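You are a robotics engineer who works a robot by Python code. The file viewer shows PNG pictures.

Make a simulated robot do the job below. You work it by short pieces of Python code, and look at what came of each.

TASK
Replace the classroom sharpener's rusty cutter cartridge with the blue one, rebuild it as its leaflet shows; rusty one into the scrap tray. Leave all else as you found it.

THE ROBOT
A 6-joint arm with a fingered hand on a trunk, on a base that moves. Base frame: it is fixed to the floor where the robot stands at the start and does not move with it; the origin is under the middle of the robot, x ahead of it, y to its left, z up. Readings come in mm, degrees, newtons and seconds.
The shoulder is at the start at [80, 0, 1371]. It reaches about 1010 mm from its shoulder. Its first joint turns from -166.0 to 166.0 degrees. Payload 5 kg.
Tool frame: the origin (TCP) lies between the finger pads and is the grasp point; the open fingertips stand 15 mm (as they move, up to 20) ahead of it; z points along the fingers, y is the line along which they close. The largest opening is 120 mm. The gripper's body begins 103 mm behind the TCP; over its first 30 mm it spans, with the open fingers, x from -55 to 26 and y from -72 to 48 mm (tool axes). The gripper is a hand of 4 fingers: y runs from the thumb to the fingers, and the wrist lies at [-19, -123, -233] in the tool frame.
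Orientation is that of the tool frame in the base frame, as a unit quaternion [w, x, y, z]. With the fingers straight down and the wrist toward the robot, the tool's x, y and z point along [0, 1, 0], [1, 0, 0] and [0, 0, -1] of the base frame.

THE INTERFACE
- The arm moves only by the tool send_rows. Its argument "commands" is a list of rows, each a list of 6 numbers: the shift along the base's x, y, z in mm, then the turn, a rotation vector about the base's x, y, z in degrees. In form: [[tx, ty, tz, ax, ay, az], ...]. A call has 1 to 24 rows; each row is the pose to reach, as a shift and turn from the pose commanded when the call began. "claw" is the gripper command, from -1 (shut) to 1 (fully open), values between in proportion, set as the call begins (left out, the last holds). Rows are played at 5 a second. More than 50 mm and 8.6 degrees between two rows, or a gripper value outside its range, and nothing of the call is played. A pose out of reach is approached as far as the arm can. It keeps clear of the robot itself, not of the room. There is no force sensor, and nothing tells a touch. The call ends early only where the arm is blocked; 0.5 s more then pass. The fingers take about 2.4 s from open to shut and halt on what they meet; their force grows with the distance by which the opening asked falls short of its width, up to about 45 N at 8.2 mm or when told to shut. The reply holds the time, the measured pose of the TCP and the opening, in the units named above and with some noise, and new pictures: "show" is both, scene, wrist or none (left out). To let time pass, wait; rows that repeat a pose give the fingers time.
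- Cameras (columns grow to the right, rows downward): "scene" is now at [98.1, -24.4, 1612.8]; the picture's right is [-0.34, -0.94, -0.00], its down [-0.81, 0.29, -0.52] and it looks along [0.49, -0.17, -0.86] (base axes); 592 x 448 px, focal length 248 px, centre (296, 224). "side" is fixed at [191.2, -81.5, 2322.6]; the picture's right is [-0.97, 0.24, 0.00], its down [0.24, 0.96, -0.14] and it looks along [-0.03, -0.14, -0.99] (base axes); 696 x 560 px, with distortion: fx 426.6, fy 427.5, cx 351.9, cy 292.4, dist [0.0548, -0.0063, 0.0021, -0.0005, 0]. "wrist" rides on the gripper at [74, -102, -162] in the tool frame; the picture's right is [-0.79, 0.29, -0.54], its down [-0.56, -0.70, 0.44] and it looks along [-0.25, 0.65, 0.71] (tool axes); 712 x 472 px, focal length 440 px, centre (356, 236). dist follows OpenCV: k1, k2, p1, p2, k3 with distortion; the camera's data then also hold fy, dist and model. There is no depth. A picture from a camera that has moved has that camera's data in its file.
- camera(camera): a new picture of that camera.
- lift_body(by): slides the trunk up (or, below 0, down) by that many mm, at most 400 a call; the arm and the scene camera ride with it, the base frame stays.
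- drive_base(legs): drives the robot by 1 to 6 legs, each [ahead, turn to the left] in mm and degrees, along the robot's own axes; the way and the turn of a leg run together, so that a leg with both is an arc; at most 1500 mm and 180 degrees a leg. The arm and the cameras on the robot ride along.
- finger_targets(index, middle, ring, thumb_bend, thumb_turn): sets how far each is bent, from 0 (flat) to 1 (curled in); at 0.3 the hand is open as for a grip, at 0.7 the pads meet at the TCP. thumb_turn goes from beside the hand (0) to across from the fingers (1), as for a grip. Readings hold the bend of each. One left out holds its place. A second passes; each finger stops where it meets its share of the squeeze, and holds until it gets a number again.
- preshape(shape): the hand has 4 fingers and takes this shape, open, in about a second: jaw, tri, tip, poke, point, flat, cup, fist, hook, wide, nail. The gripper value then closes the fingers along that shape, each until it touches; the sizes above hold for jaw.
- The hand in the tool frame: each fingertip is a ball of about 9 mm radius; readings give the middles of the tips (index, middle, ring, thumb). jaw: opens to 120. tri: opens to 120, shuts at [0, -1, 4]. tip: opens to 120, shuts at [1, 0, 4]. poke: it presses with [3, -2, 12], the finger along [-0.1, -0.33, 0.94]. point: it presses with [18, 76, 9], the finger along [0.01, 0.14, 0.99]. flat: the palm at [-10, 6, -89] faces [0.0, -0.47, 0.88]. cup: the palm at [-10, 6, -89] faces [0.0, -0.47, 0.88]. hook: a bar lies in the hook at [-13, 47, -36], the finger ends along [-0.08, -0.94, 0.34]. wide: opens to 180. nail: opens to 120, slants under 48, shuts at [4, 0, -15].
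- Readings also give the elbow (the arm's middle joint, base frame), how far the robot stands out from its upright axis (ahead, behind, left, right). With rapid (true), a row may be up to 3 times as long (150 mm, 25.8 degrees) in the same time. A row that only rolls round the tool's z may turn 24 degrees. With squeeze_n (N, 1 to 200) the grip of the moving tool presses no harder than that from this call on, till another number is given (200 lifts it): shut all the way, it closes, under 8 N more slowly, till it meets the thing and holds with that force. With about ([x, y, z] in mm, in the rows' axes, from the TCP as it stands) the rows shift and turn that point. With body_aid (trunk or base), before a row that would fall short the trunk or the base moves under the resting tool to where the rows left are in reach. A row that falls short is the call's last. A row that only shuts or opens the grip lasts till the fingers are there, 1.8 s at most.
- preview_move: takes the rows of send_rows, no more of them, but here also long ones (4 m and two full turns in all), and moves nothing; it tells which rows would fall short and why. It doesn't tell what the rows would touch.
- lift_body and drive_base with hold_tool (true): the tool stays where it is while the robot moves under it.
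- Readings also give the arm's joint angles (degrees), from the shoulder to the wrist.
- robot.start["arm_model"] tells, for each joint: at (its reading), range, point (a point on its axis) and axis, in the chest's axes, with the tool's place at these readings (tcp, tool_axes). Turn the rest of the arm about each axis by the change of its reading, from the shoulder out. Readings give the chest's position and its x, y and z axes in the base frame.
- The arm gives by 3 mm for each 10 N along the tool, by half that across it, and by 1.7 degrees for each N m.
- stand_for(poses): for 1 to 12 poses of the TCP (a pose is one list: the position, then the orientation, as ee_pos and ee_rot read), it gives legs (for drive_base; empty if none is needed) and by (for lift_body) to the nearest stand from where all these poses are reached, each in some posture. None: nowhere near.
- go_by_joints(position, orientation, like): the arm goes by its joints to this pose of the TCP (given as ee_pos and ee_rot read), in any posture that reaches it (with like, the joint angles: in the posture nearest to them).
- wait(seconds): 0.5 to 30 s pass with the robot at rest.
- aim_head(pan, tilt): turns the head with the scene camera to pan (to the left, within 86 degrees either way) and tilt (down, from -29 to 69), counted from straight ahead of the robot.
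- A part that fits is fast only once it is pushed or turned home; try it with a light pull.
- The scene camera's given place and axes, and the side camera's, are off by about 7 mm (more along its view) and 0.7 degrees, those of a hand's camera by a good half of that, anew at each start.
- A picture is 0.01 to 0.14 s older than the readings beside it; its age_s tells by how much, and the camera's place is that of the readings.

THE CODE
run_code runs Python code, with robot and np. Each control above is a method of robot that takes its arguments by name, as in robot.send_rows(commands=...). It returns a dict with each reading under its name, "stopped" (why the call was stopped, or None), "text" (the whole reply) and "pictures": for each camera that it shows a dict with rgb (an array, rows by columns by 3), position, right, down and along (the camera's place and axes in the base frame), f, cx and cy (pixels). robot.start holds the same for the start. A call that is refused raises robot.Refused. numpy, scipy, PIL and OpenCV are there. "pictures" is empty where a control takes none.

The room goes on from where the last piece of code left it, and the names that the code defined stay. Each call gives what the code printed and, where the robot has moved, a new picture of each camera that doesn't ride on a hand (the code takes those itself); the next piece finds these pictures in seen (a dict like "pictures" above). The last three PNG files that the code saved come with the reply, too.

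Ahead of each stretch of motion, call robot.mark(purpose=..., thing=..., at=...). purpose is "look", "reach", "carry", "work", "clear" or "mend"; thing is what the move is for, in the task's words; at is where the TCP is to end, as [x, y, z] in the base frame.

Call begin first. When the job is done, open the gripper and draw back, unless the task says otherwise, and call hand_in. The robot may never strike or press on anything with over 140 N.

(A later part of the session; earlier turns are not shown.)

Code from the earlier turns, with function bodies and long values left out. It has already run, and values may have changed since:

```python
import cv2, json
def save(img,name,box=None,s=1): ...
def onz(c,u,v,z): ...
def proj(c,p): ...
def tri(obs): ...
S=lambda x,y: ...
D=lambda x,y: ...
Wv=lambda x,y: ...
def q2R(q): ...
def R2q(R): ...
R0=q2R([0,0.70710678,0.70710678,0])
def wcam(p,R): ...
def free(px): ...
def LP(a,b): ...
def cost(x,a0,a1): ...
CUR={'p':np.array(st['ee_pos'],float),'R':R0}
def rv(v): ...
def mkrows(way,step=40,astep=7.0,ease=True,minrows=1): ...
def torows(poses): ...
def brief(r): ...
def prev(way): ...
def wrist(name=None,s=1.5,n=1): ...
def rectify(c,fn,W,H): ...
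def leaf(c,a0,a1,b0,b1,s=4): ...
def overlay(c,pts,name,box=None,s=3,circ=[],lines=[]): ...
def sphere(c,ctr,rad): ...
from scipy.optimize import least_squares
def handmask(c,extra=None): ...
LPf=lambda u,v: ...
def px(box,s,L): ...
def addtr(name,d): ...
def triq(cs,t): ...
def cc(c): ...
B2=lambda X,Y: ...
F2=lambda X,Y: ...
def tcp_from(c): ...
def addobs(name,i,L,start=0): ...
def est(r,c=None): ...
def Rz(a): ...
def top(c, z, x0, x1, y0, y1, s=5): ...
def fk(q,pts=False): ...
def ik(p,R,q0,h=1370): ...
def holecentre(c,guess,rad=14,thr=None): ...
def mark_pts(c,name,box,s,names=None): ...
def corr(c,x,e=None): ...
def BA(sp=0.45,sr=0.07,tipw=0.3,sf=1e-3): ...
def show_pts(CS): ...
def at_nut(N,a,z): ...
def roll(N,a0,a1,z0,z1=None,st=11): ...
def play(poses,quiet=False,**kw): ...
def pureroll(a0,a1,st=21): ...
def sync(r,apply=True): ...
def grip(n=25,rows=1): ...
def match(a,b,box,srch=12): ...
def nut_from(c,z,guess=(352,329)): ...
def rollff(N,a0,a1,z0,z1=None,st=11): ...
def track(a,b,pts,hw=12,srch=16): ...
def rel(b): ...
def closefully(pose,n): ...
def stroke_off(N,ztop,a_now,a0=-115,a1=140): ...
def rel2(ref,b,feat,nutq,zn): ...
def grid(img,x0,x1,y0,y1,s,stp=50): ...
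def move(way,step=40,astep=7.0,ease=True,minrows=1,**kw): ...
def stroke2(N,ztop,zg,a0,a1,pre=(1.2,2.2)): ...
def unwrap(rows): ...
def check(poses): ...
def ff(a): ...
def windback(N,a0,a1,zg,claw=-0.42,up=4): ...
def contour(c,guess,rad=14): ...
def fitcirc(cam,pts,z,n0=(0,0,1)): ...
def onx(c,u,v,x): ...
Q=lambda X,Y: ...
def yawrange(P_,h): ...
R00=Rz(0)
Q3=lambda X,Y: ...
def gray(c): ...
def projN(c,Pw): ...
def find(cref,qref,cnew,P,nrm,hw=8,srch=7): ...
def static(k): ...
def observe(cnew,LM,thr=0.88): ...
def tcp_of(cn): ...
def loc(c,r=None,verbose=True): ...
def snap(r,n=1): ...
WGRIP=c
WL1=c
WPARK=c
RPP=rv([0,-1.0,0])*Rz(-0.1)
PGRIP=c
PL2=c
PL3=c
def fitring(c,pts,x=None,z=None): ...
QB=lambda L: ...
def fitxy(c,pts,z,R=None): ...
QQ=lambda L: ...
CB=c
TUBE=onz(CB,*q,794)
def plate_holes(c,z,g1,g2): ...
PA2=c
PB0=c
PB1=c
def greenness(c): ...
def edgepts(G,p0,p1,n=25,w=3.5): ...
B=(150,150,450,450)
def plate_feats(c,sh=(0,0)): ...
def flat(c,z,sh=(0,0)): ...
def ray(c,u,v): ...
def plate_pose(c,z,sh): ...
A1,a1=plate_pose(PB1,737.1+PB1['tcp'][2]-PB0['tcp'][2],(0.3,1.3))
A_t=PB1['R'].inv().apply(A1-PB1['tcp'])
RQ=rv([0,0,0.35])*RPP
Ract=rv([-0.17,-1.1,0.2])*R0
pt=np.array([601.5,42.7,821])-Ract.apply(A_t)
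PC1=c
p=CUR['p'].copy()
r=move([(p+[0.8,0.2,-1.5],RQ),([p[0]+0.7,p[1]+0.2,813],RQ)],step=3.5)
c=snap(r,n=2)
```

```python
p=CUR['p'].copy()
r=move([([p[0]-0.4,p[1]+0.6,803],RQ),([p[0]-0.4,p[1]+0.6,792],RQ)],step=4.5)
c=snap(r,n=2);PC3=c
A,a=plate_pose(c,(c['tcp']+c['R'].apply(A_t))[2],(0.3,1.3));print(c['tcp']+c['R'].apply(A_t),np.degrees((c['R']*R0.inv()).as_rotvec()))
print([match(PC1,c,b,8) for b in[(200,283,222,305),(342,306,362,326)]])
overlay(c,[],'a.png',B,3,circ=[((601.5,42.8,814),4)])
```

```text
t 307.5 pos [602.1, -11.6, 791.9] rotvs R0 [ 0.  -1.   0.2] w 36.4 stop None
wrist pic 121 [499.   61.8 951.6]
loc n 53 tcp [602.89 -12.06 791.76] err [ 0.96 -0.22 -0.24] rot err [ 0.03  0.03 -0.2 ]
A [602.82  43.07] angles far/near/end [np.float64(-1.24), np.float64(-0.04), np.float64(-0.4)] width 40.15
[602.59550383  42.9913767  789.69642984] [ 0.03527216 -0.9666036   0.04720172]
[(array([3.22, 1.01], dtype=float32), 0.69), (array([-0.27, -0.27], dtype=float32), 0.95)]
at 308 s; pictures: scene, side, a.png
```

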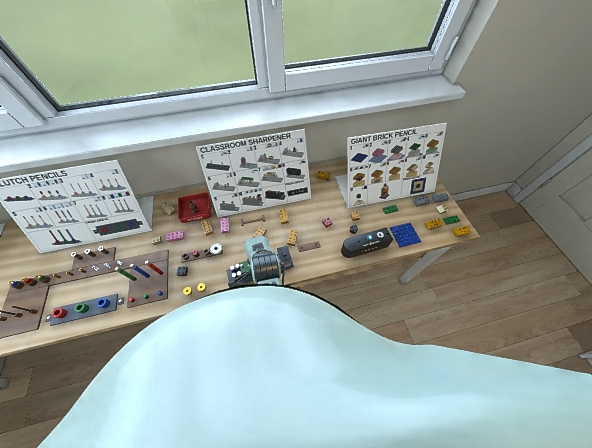

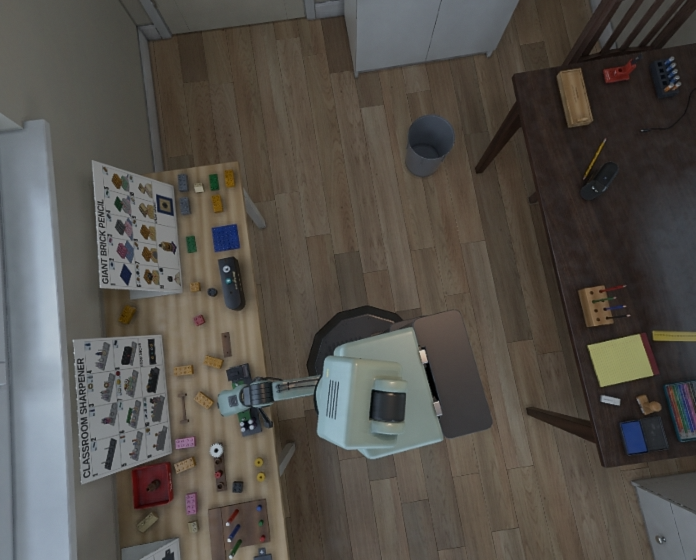

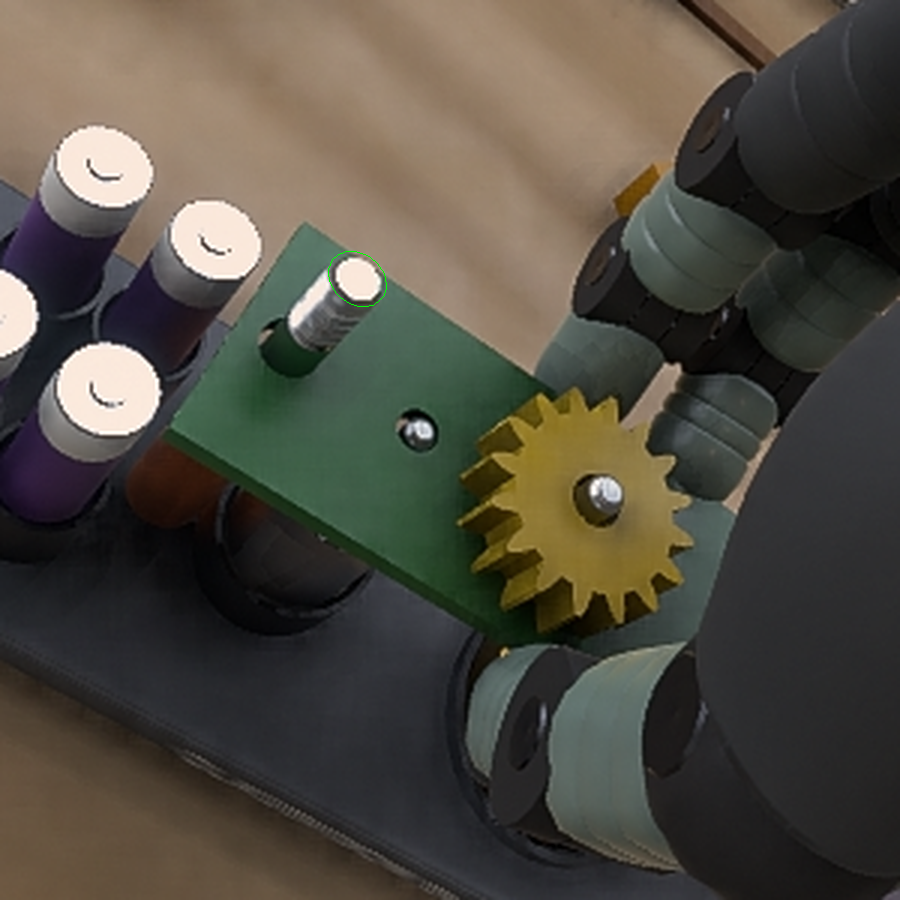

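```python
p=CUR['p'].copy()
r=move([([p[0]-0.4,p[1]-0.4,786],RQ),([p[0]-0.4,p[1]-0.4,778],RQ)],step=4.5)
c=snap(r,n=2);PC4=c
A,a=plate_pose(c,778,(0.3,1.3));print(c['tcp']+c['R'].apply(A_t),np.degrees((c['R']*R0.inv()).as_rotvec()))
print([match(PC1,c,b,8) for b in[(200,283,222,305),(342,306,362,326)]])
overlay(c,[],'a.png',B,3,circ=[((601.5,42.8,814),4)])
```

```text
t 308.8 pos [601.2, -12.8, 778.8] rotvs R0 [ 0.  -1.1  0. ] w 36.4 stop None
wrist pic 122 [497.   61.1 938.7]
loc n 52 tcp [602.1  -12.64 779.04] err [ 0.56 -0.4   1.04] rot err [ 0.04 -0.12 -0.17]
A [601.02  42.66] angles far/near/end [np.float64(0.4), np.float64(0.24), np.float64(-0.36)] width 39.9
[601.78232691  42.41342105 776.9857318 ] [ 0.0445782 -1.1162516  0.0760671]
[(array([-0.47, -0.79], dtype=float32), 0.66), (array([-0.42, -0.85], dtype=float32), 0.93)]
at 309 s; pictures: scene, side, a.png
```

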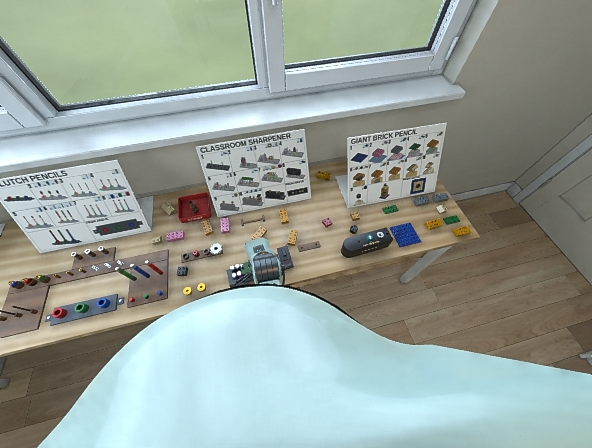

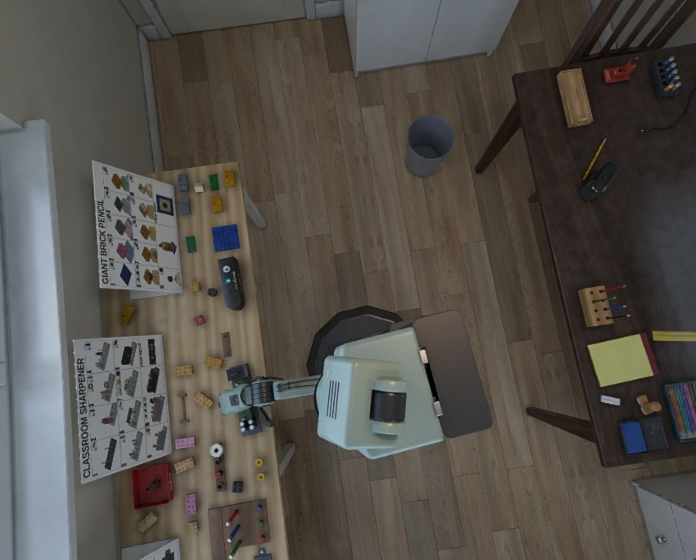

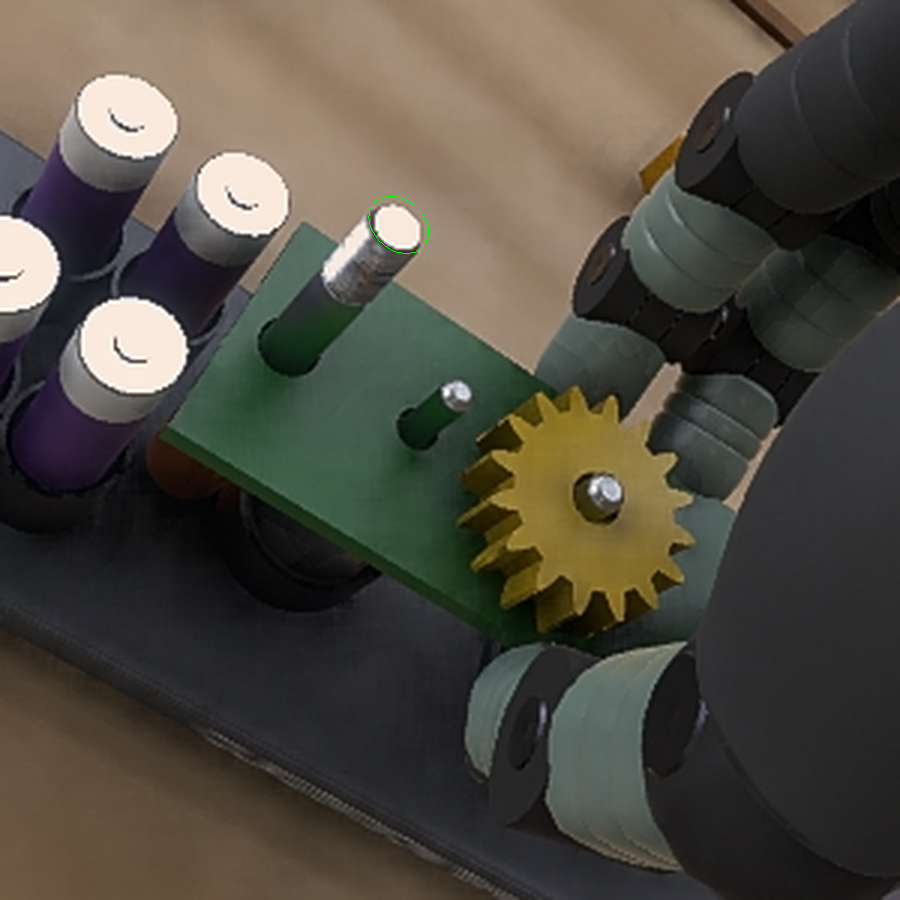

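```python
robot.mark(purpose='clear',thing='green plate',at=[603,-10,840])
r=play([(CUR['p']+[0,0,1.0],RQ)],claw=0.1)
r=move([([602,-12,812],RQ),([606,-10,842],R00)],step=25)
c=snap(r,n=3);PE=c
save(c['rgb'],'a.png',(120,200,420,450),3.5)
robot.mark(purpose='reach',thing='white gear',at=[731.2,128.6,751])
r=move([([665,58,842],R00),([722,120,805],R00),([731.2,128.6,772],R00)],step=35)
c=snap(r,n=3);WA1=c
save(c['rgb'],'b.png',B,3);save(WPARK['rgb'],'c.png',B,3);print(WPARK['tcp'],WGRIP['tcp'])
```

```text
t 309.5 pos [601.3, -12.8, 778.9] rotvs R0 [-0.1 -1.1  0.2] w 39.0 stop None
t 310.8 pos [604.9, -10.9, 842.9] rotvs R0 [-0.2 -0.1 -0.2] w 64.9 stop None
wrist pic 123 [ 505.2   64.9 1004. ]
loc n 49 tcp [605.97 -10.46 842.49] err [-0.03 -0.46  0.49] rot err [-0.19 -0.02 -0.12]
t 312.9 pos [730.8, 127.1, 773.0] rotvs R0 [-0.1  0.1  0.1] w 65.0 stop None
wrist pic 124 [631.  202.8 934.4]
loc n 2 tcp [731.84 127.55 772.84] err [ 0.64 -1.05  0.84] rot err [-0.11  0.07  0.01]
[730.59371654 127.58810971 749.6207601 ] [601.48053496 -42.28678366 790.24411357]
at 313 s; pictures: scene, side, a.png, b.png, c.png
```

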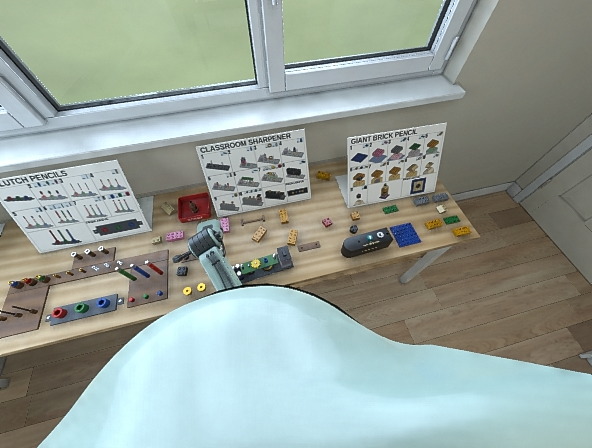

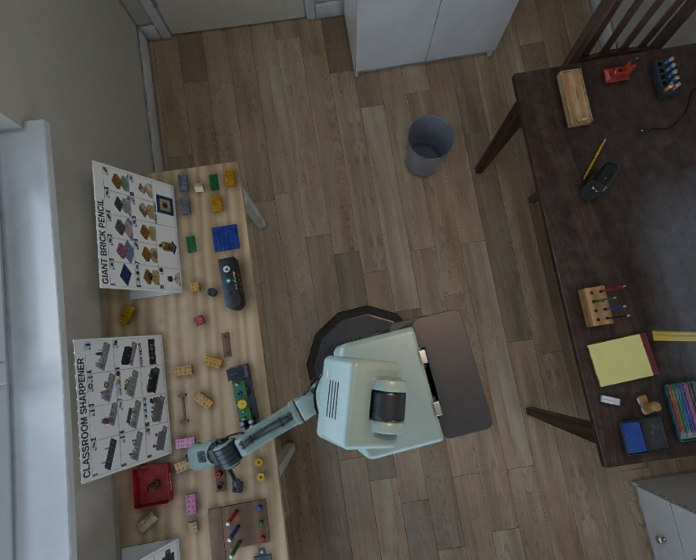

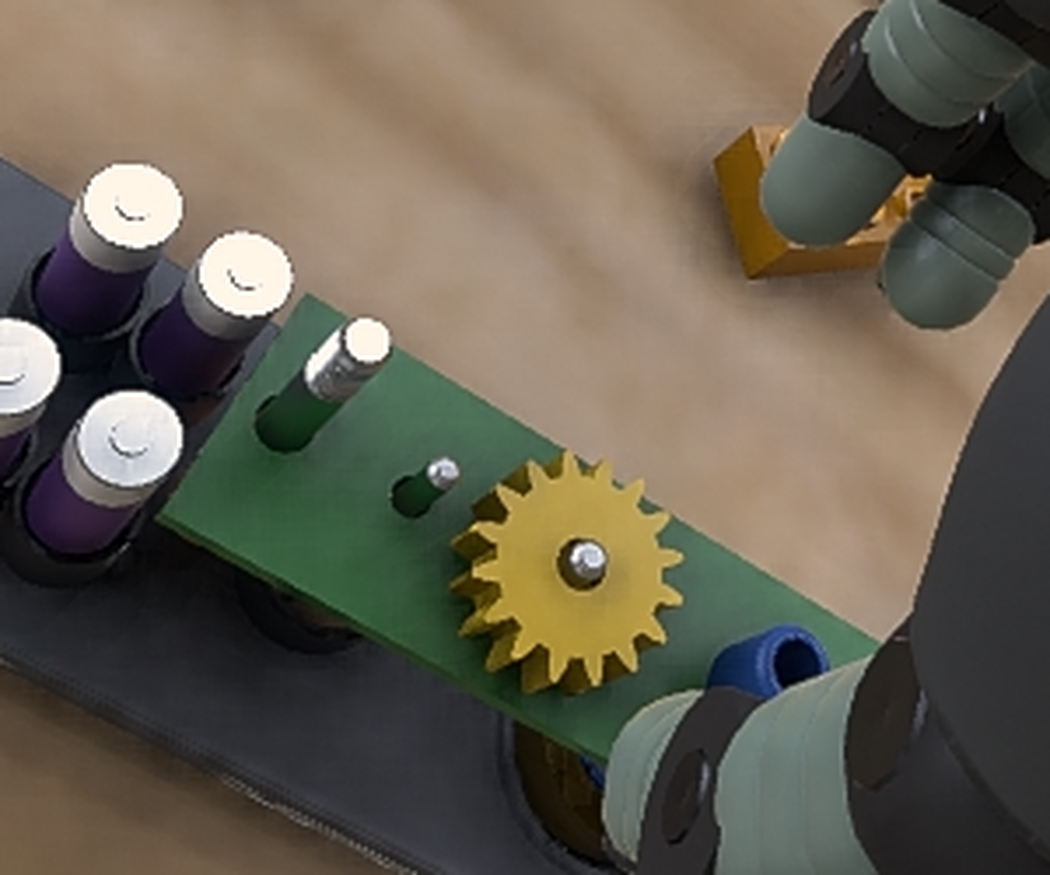

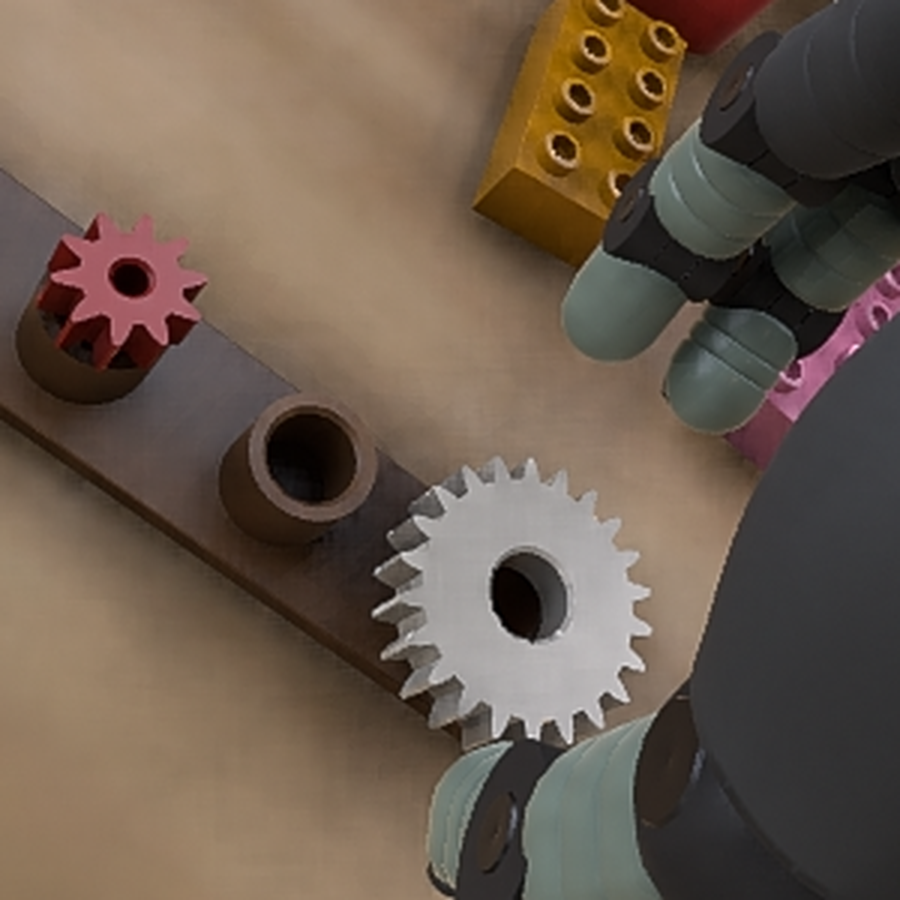

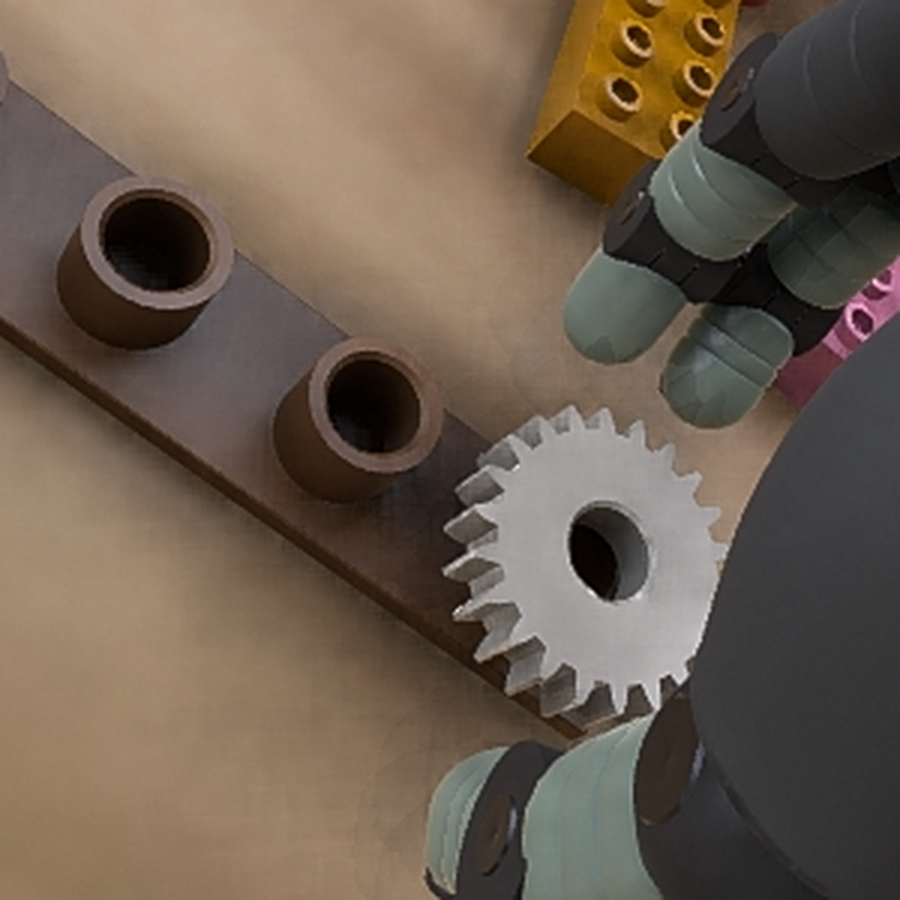

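```python
def gearfit(c,z,ctr,n,name=None,sector=None,s=10,rr=None,col=None):
    # top-face mask vs. gear outline (module 2): returns centre, angle of a tooth (deg from +x, CCW)
    Rp=n;H=Rp+6
    im=top(c,z,ctr[0]-H,ctr[0]+H,ctr[1]-H,ctr[1]+H,s).astype(float)
    vv,uu=np.mgrid[:im.shape[0],:im.shape[1]];X=ctr[0]+H-(vv+.5)/s;Y=ctr[1]+H-(uu+.5)/s
    rad=np.hypot(X-ctr[0],Y-ctr[1]);ang=np.degrees(np.arctan2(Y-ctr[1],X-ctr[0]))
    ok=np.ones_like(rad,bool) if sector is None else ((ang-sector[0])%360<(sector[1]-sector[0]))
    ref=np.median(im[(rad>Rp-5)&(rad<Rp-3.2)&ok],0) if col is None else col
    D=np.exp(-(np.linalg.norm(im-ref,axis=2)/45)**2)
    sel=(rad>Rp-4)&(rad<Rp+3.5)&ok;Xs,Ys,Ds=X[sel],Y[sel],D[sel]
    def model(v):
        r_=np.hypot(Xs-v[0],Ys-v[1]);a_=np.arctan2(Ys-v[1],Xs-v[0])-np.radians(v[2]);p_=2*np.pi/n
        d=np.abs((a_+p_/2)%p_-p_/2)*r_
        hw=1.25-(r_-Rp)*0.36
        sd=np.maximum(np.minimum(hw-d,Rp+2-r_),Rp-2.5-r_)
        return 1/(1+np.exp(-sd/0.2))
    best=min((least_squares(lambda v:model(v)-Ds,[ctr[0],ctr[1],a0],diff_step=None) for a0 in np.arange(0,360/n,90/n)),key=lambda o:o.cost)
    v=best.x;v[2]%=360/n
    if name:
        I=np.ascontiguousarray(im.astype(np.uint8))
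        for k in range(n):
            t=np.radians(v[2]+k*360/n);x,y=v[0]+(Rp+1.5)*np.cos(t),v[1]+(Rp+1.5)*np.sin(t)
            cv2.circle(I,(int((ctr[1]+H-y)*s),int((ctr[0]+H-x)*s)),2,(0,0,255),-1)
        cv2.circle(I,(int((ctr[1]+H-v[1])*s),int((ctr[0]+H-v[0])*s)),2,(0,255,0),-1)
        GI[name]=I
    print(name,'centre',v[:2].round(2),'phase',v[2].round(2),'rms',np.sqrt(2*best.cost/len(Ds)).round(3))
    return v
GI={}
def sheet(names,f='a.png'):
    h=max(GI[k].shape[0] for k in names)
    save(np.concatenate([np.pad(GI[k],((0,h-GI[k].shape[0]),(0,0),(0,0))) for k in names],1),f)
pc=lambda x,y:(150+x/3,150+y/3)
w0=onz(WA1,*pc(530,595),749.4);r0=onz(WA1,*pc(130,277),749.4);y0=onz(PE,120+583/3.5,200+567/3.5,788.5)
GW=gearfit(WA1,749.4,w0,22,'w');GR=gearfit(WA1,749.4,r0,10,'r');GY=gearfit(PE,788.5,y0,16,'y')
sheet('wry')
print('tube',onz(PE,120+797/3.5,200+661/3.5,794),'pin',onz(PE,120+589/3.5,200+557/3.5,791),'shaft',onz(PE,120+443/3.5,200+471/3.5,791),'stud',onz(PE,120+368/3.5,200+339/3.5,814))
save(WGRIP['rgb'],'b.png',B,3);save(WL1['rgb'],'c.png',B,3)
```

```text
w centre [730.01 125.95] phase 6.32 rms 0.243
r centre [740.4  206.53] phase 19.64 rms 0.262
y centre [601.32  -4.87] phase 10.18 rms 0.217
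tube [602.9803762  -41.90741118 794.        ] pin [601.74184742  -4.67269508 791.        ] shaft [601.75444656  21.28499141 791.        ] stud [601.85731343  42.98694826 814.        ]
at 313 s; pictures: a.png, b.png, c.png
```

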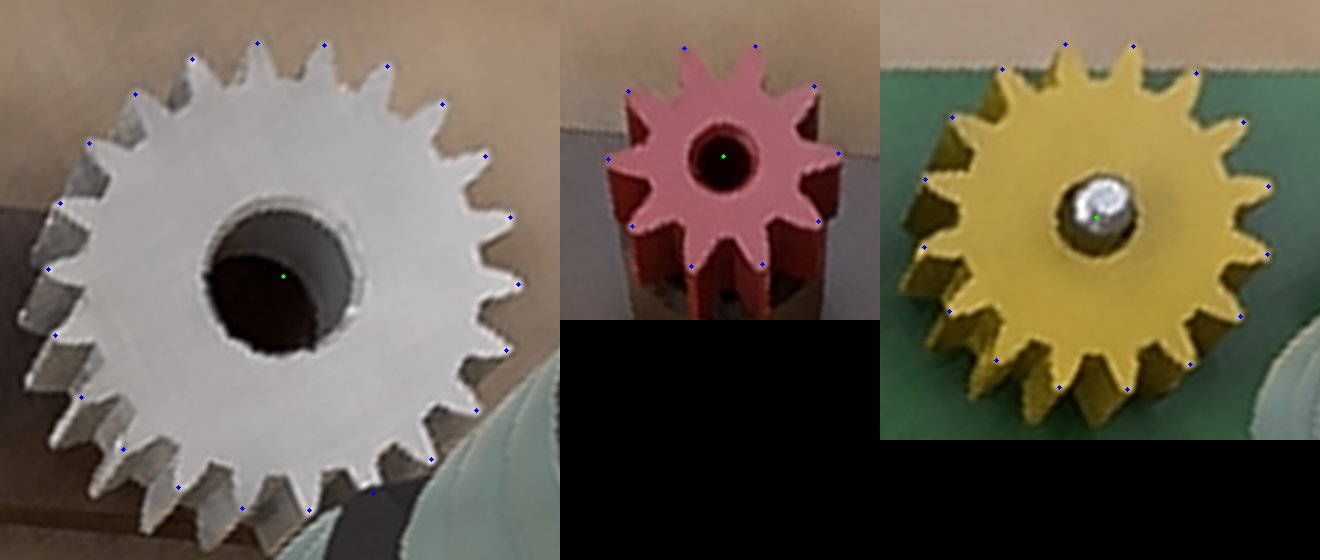

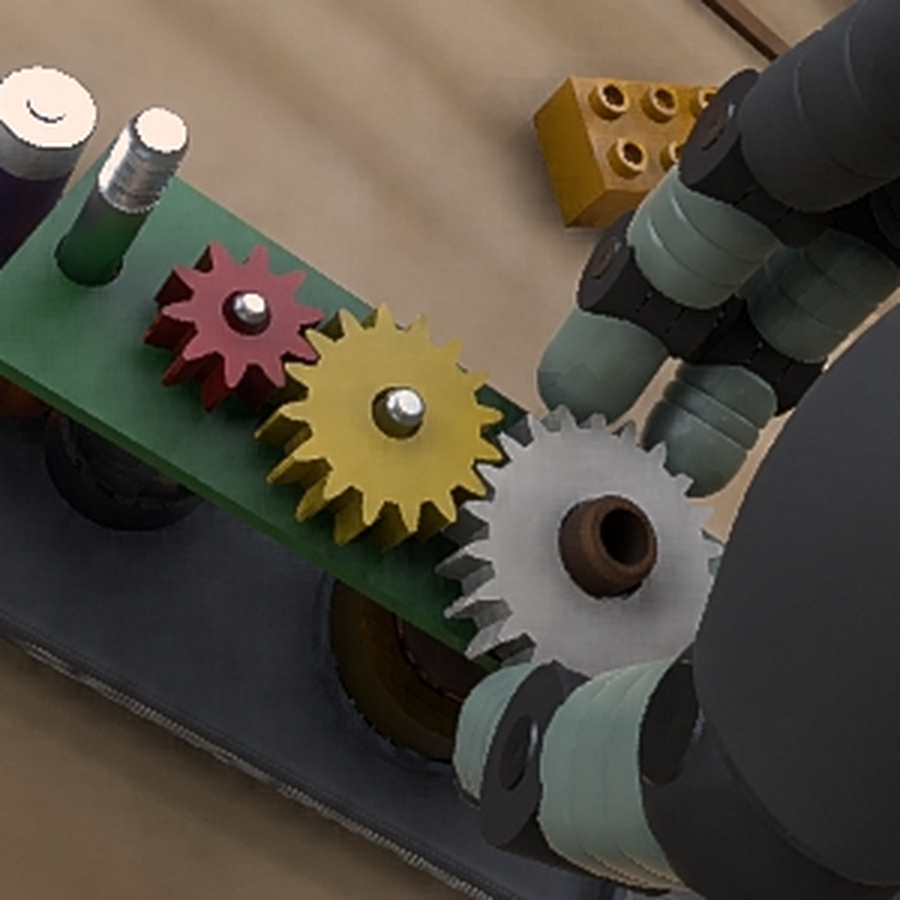

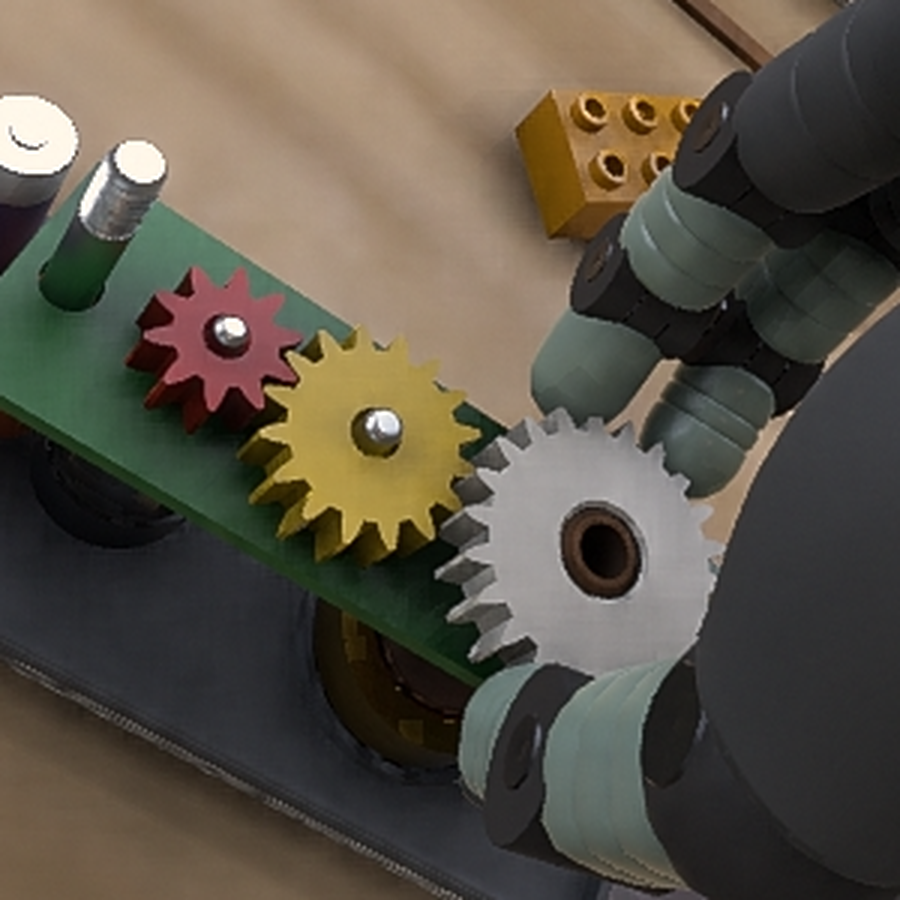

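```python
r=move([([729.8,127.4,750.3],R00)],step=10)
c=snap(r,n=2);g=gearfit(c,749.4,GW,22,'w0',sector=(-30,190));print('tcp-gear',c['tcp'][:2]-g[:2])
assert np.linalg.norm(c['tcp'][:2]-g[:2])<2.5 and c['tcp'][2]<752.5
r=play([(CUR['p'].copy(),CUR['R'])],claw=-1,squeeze_n=12)
c=snap(r,n=2);WB0=c;g0=gearfit(c,749.4,GW,22,'w1',sector=(-30,170));print('tcp-gear',c['tcp'][:2]-g0[:2],r['fingertips'])
robot.mark(purpose='carry',thing='white gear',at=[602.5,-42,808])
r=move([([729.8,127.4,762],R00),([725,121,785],R00)],step=14)
c=snap(r,n=2);WB1=c;zt=749.4+c['tcp'][2]-WB0['tcp'][2];g1=gearfit(c,zt,c['tcp'],22,'w2',sector=(-30,170));print('tcp-gear',c['tcp'][:2]-g1[:2],r['fingertips'])
sheet(['w0','w1','w2']);save(c['rgb'],'b.png',B,3)
```

```text
t 313.9 pos [729.9, 125.6, 750.9] rotvs R0 [-0.2  0.   0.1] w 65.0 stop None
wrist pic 125 [628.8 201.2 912.9]
loc n 2 tcp [730.26 126.07 750.99] err [ 0.46 -1.33  0.69] rot err [-0.12  0.04  0.01]
w0 centre [729.97 126.03] phase 6.35 rms 0.183
tcp-gear [0.28569115 0.04395148]
t 315.4 pos [729.8, 125.7, 750.6] rotvs R0 [-0.2  0.   0.1] w 41.5 stop None
wrist pic 126 [628.7 201.3 912.5]
loc n 2 tcp [730.14 126.15 750.64] err [ 0.34 -1.25  0.34] rot err [-0.13  0.04  0.01]
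w1 centre [729.68 125.92] phase 8.28 rms 0.223
tcp-gear [0.46300069 0.23070693] [[11.3, 28.1, 5.5], [-11.6, 27.4, 3.9], [-33.1, -7.5, -67.4], [0.0, -31.8, 3.3]]
t 316.7 pos [724.7, 120.5, 785.0] rotvs R0 [-0.2  0.   0.1] w 39.7 stop None
wrist pic 127 [623.1 195.1 945.8]
loc n 0 tcp [724.94 120.57 784.53] err [-0.06 -0.43 -0.47] rot err [-0.09 -0.01  0.01]
w2 centre [724.45 120.45] phase 9.68 rms 0.285
tcp-gear [0.48990991 0.12305497] [[11.1, 27.0, 4.7], [-10.8, 27.5, 4.1], [-33.2, -5.9, -77.8], [0.2, -30.8, 2.7]]
at 317 s; pictures: scene, side, a.png, b.png
```

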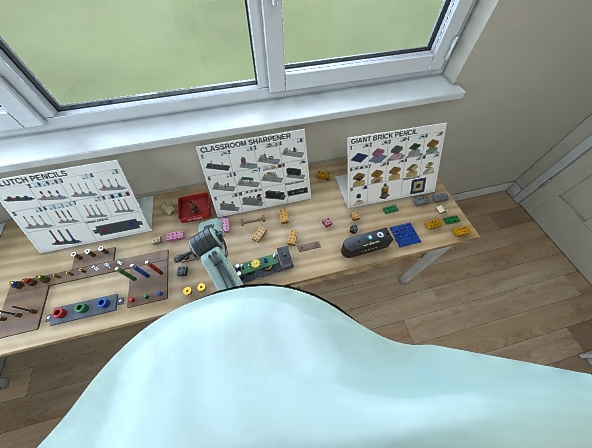

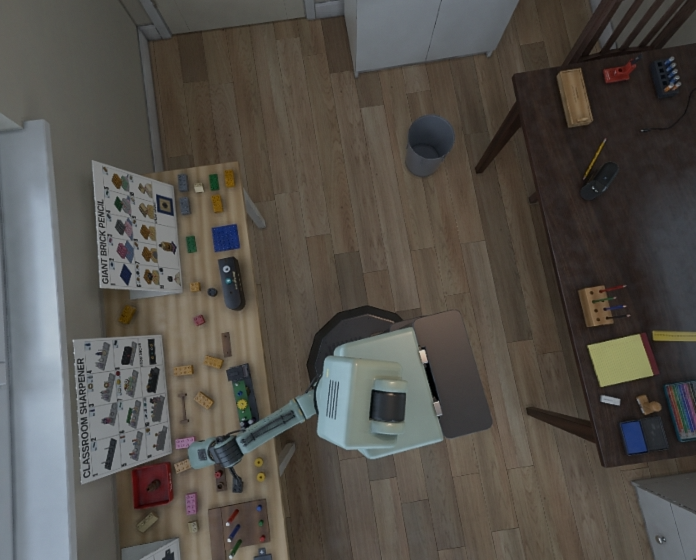

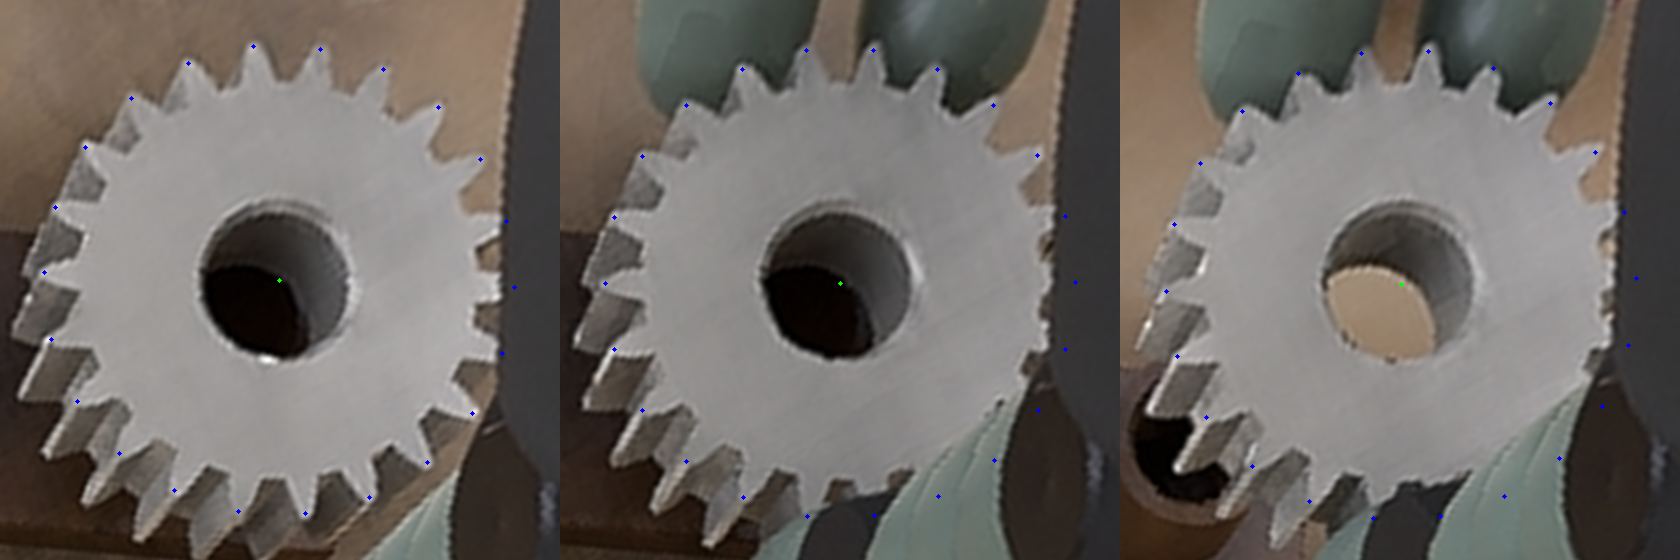

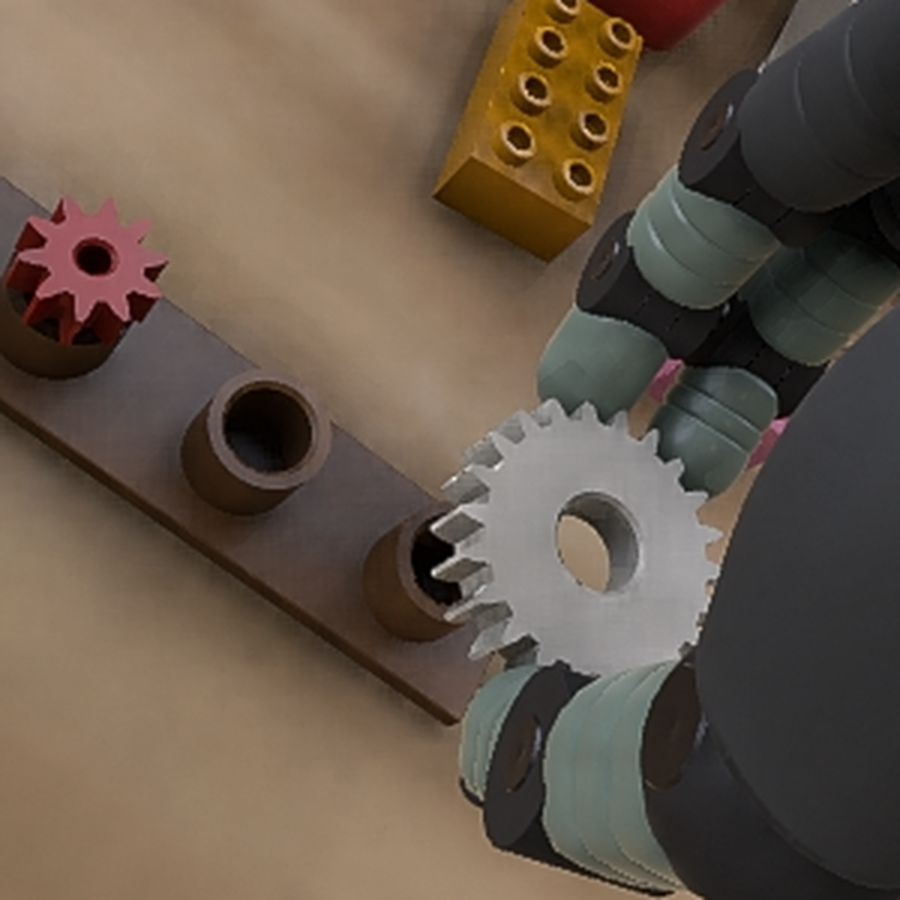

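```python
RW=Rz(2)
r=move([([700,50,820],Rz(0.7)),([655,-28,824],RW),([612,-41.5,820],RW),([603.0,-41.8,809],RW)],step=35)
c=snap(r,n=3);WC1=c;zt=749.4+c['tcp'][2]-WB0['tcp'][2];g1=gearfit(c,zt,c['tcp'],22,'w2',sector=(-30,170));print('tcp-gear',c['tcp'][:2]-g1[:2],r['fingertips'])
gy=gearfit(c,788.5,GY,16,'y',sector=(-20,200))
sheet(['w2','y']);overlay(c,[],'b.png',(250,250,450,420),5,circ=[((602.6,-42.1,794),6.4),((602.6,-42.1,794),4),((g1[0],g1[1],zt-10),7)])
```

```text
t 318.7 pos [602.7, -41.6, 806.9] rotvs R0 [0.  0.  2.1] w 39.8 stop None
wrist pic 128 [498.3  29.7 968.5]
loc n 58 tcp [602.96 -41.53 806.76] err [-0.04  0.27 -2.24] rot err [0.01 0.08 0.01]
w2 centre [602.54 -41.89] phase 11.89 rms 0.262
tcp-gear [0.41941515 0.35284916] [[11.1, 27.0, 4.7], [-10.8, 27.5, 4.1], [-33.2, -5.9, -77.8], [0.2, -30.8, 2.7]]
y centre [601.25  -4.65] phase 10.32 rms 0.216
at 319 s; pictures: scene, side, a.png, b.png
```

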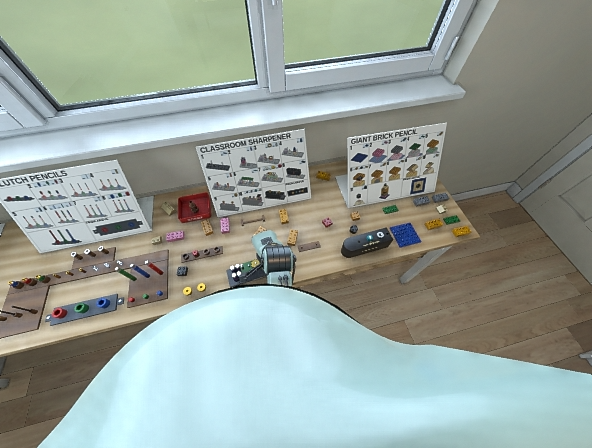

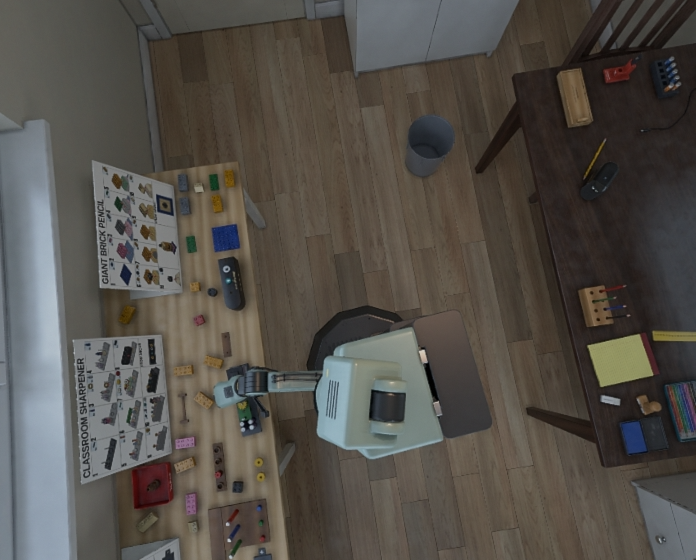

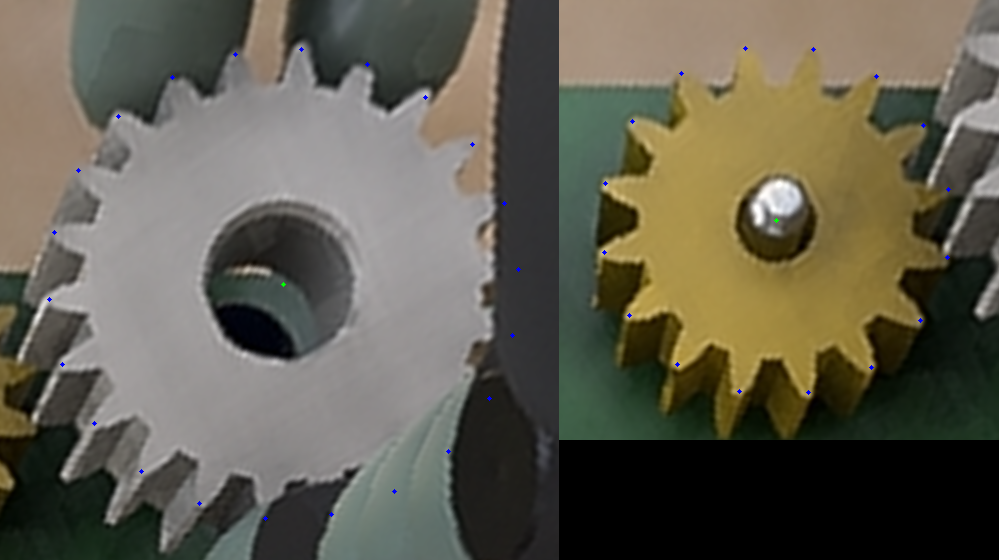

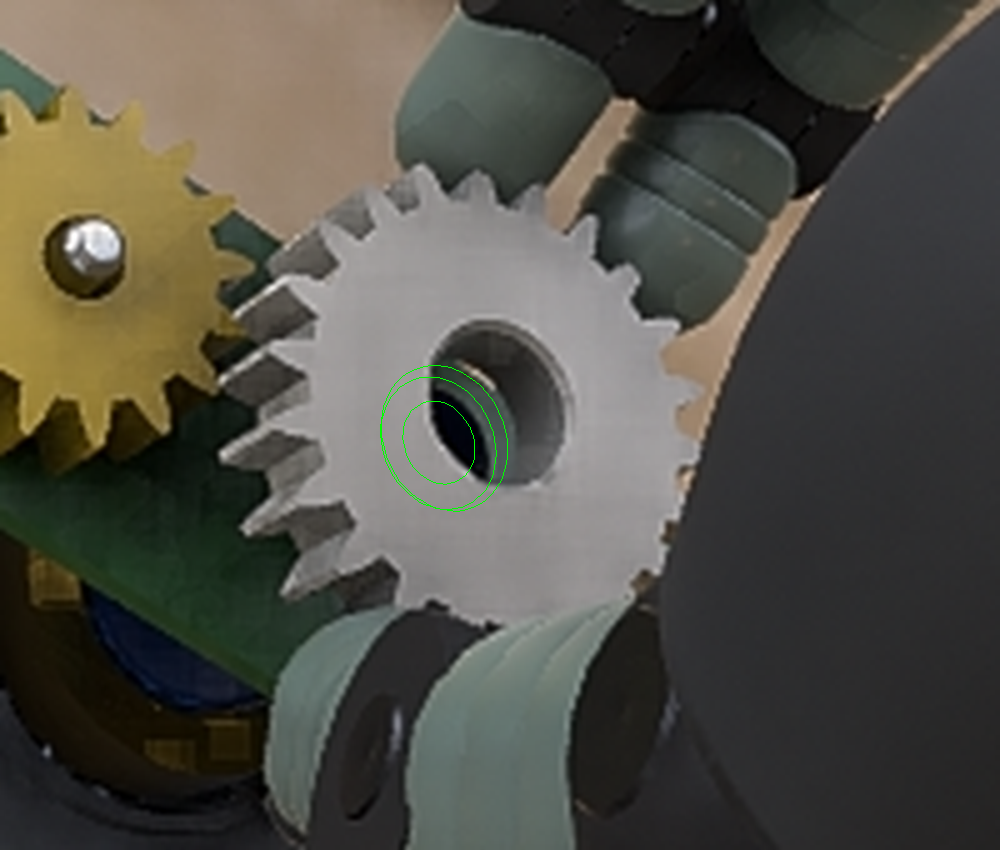

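```python
robot.mark(purpose='work',thing='white gear',at=[602.3,-42,789])
r=move([([602.5,-41.9,803],RW),([602.3,-42.0,796],RW)],step=3.5)
c=snap(r,n=2);WC2=c;zt=749.4+c['tcp'][2]-WB0['tcp'][2];g1=gearfit(c,zt,c['tcp'],22,'w2',sector=(-30,170));print('tcp-gear',c['tcp'][:2]-g1[:2],r['fingertips'])
mm=[match(WC1,c,b,8) for b in[(312,298,336,322),(370,300,392,330)]];print(mm)
if abs(c['tcp'][2]-796)<1.6 and np.linalg.norm(c['tcp'][:2]-g1[:2]-[0.45,0.3])<0.9:
    r=move([([602.0,-42.2,788.5],RW)],step=3.5)
    c=snap(r,n=2);WC3=c;g1=gearfit(c,788.5,c['tcp'],22,'w2',sector=(-30,170));print('tcp-gear',c['tcp'][:2]-g1[:2],r['fingertips'])
save(c['rgb'],'b.png',B,3)
```

```text
t 320.2 pos [602.7, -44.1, 793.2] rotvs R0 [-0.1  0.1  2.1] w 39.8 stop None
wrist pic 129 [500.1  27.7 957.2]
loc n 55 tcp [603.2  -43.14 794.28] err [ 0.9  -1.14 -1.72] rot err [-0.04  0.12  0.11]
w2 centre [602.82 -43.49] phase 12.12 rms 0.257
tcp-gear [0.37744308 0.35365019] [[11.1, 27.0, 4.7], [-10.8, 27.5, 4.1], [-33.2, -5.9, -77.8], [0.2, -30.8, 2.7]]
[(array([-0.1 ,  0.01], dtype=float32), 0.98), (array([-0.04, -0.07], dtype=float32), 0.99)]
at 320 s; pictures: scene, side, b.png
```

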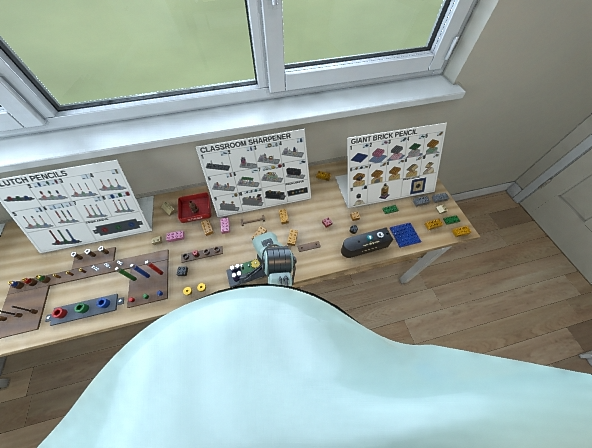

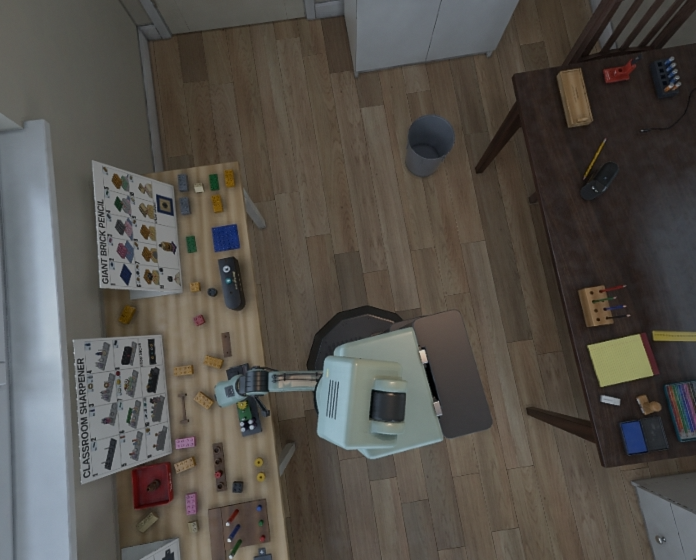

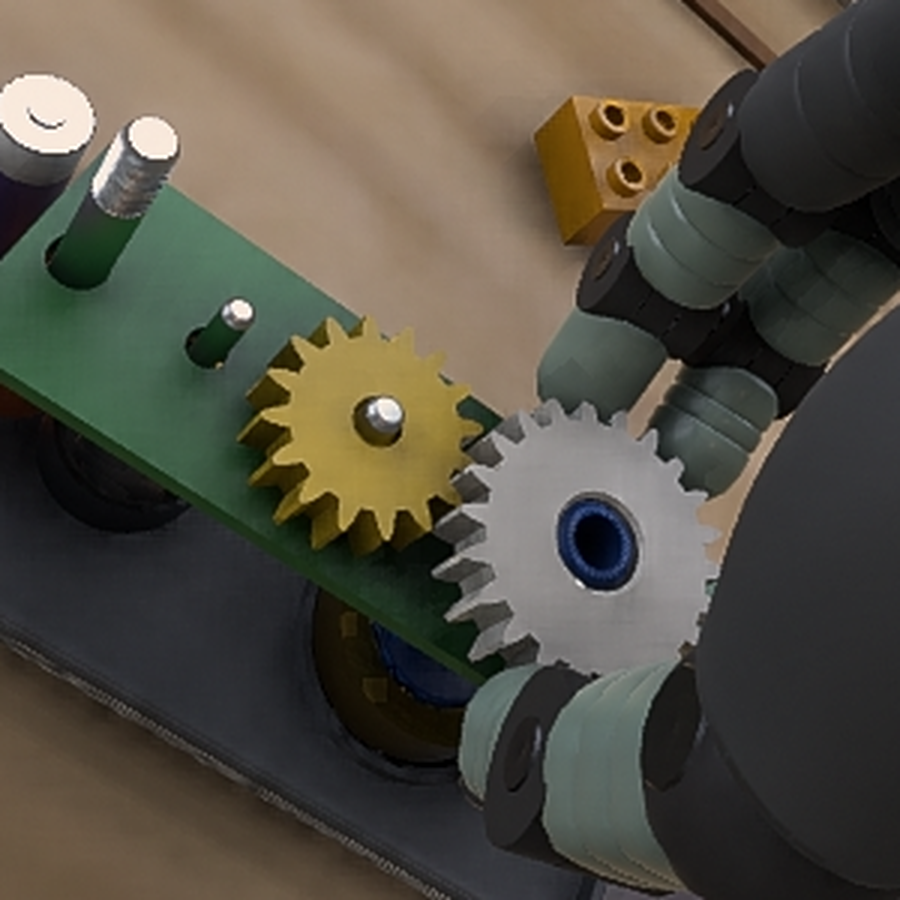

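```python
r=move([([601.7,-41.8,788.5],RW)],step=3.5)
c=snap(r,n=2);WC3=c;g1=gearfit(c,788.5,c['tcp'],22,'w2',sector=(-30,170));print('tcp-gear',c['tcp'][:2]-g1[:2],r['fingertips'])
print([match(WC1,c,b,8) for b in[(312,298,336,322),(370,300,392,330)]])
save(c['rgb'],'b.png',B,3)
```

```text
t 321.0 pos [601.3, -43.3, 788.8] rotvs R0 [-0.1  0.1  2.1] w 39.8 stop None
wrist pic 130 [499.   28.5 950.4]
loc n 55 tcp [602.27 -42.45 788.67] err [ 0.57 -0.65  0.17] rot err [0.01 0.14 0.1 ]
w2 centre [601.2  -42.51] phase 12.14 rms 0.263
tcp-gear [1.07576535 0.05812989] [[11.1, 27.0, 4.7], [-10.8, 27.5, 4.1], [-33.2, -5.9, -77.8], [0.2, -30.8, 2.7]]
[(array([0.1 , 0.22], dtype=float32), 0.77), (array([-0.03, -0.2 ], dtype=float32), 0.98)]
at 321 s; pictures: scene, side, b.png
```

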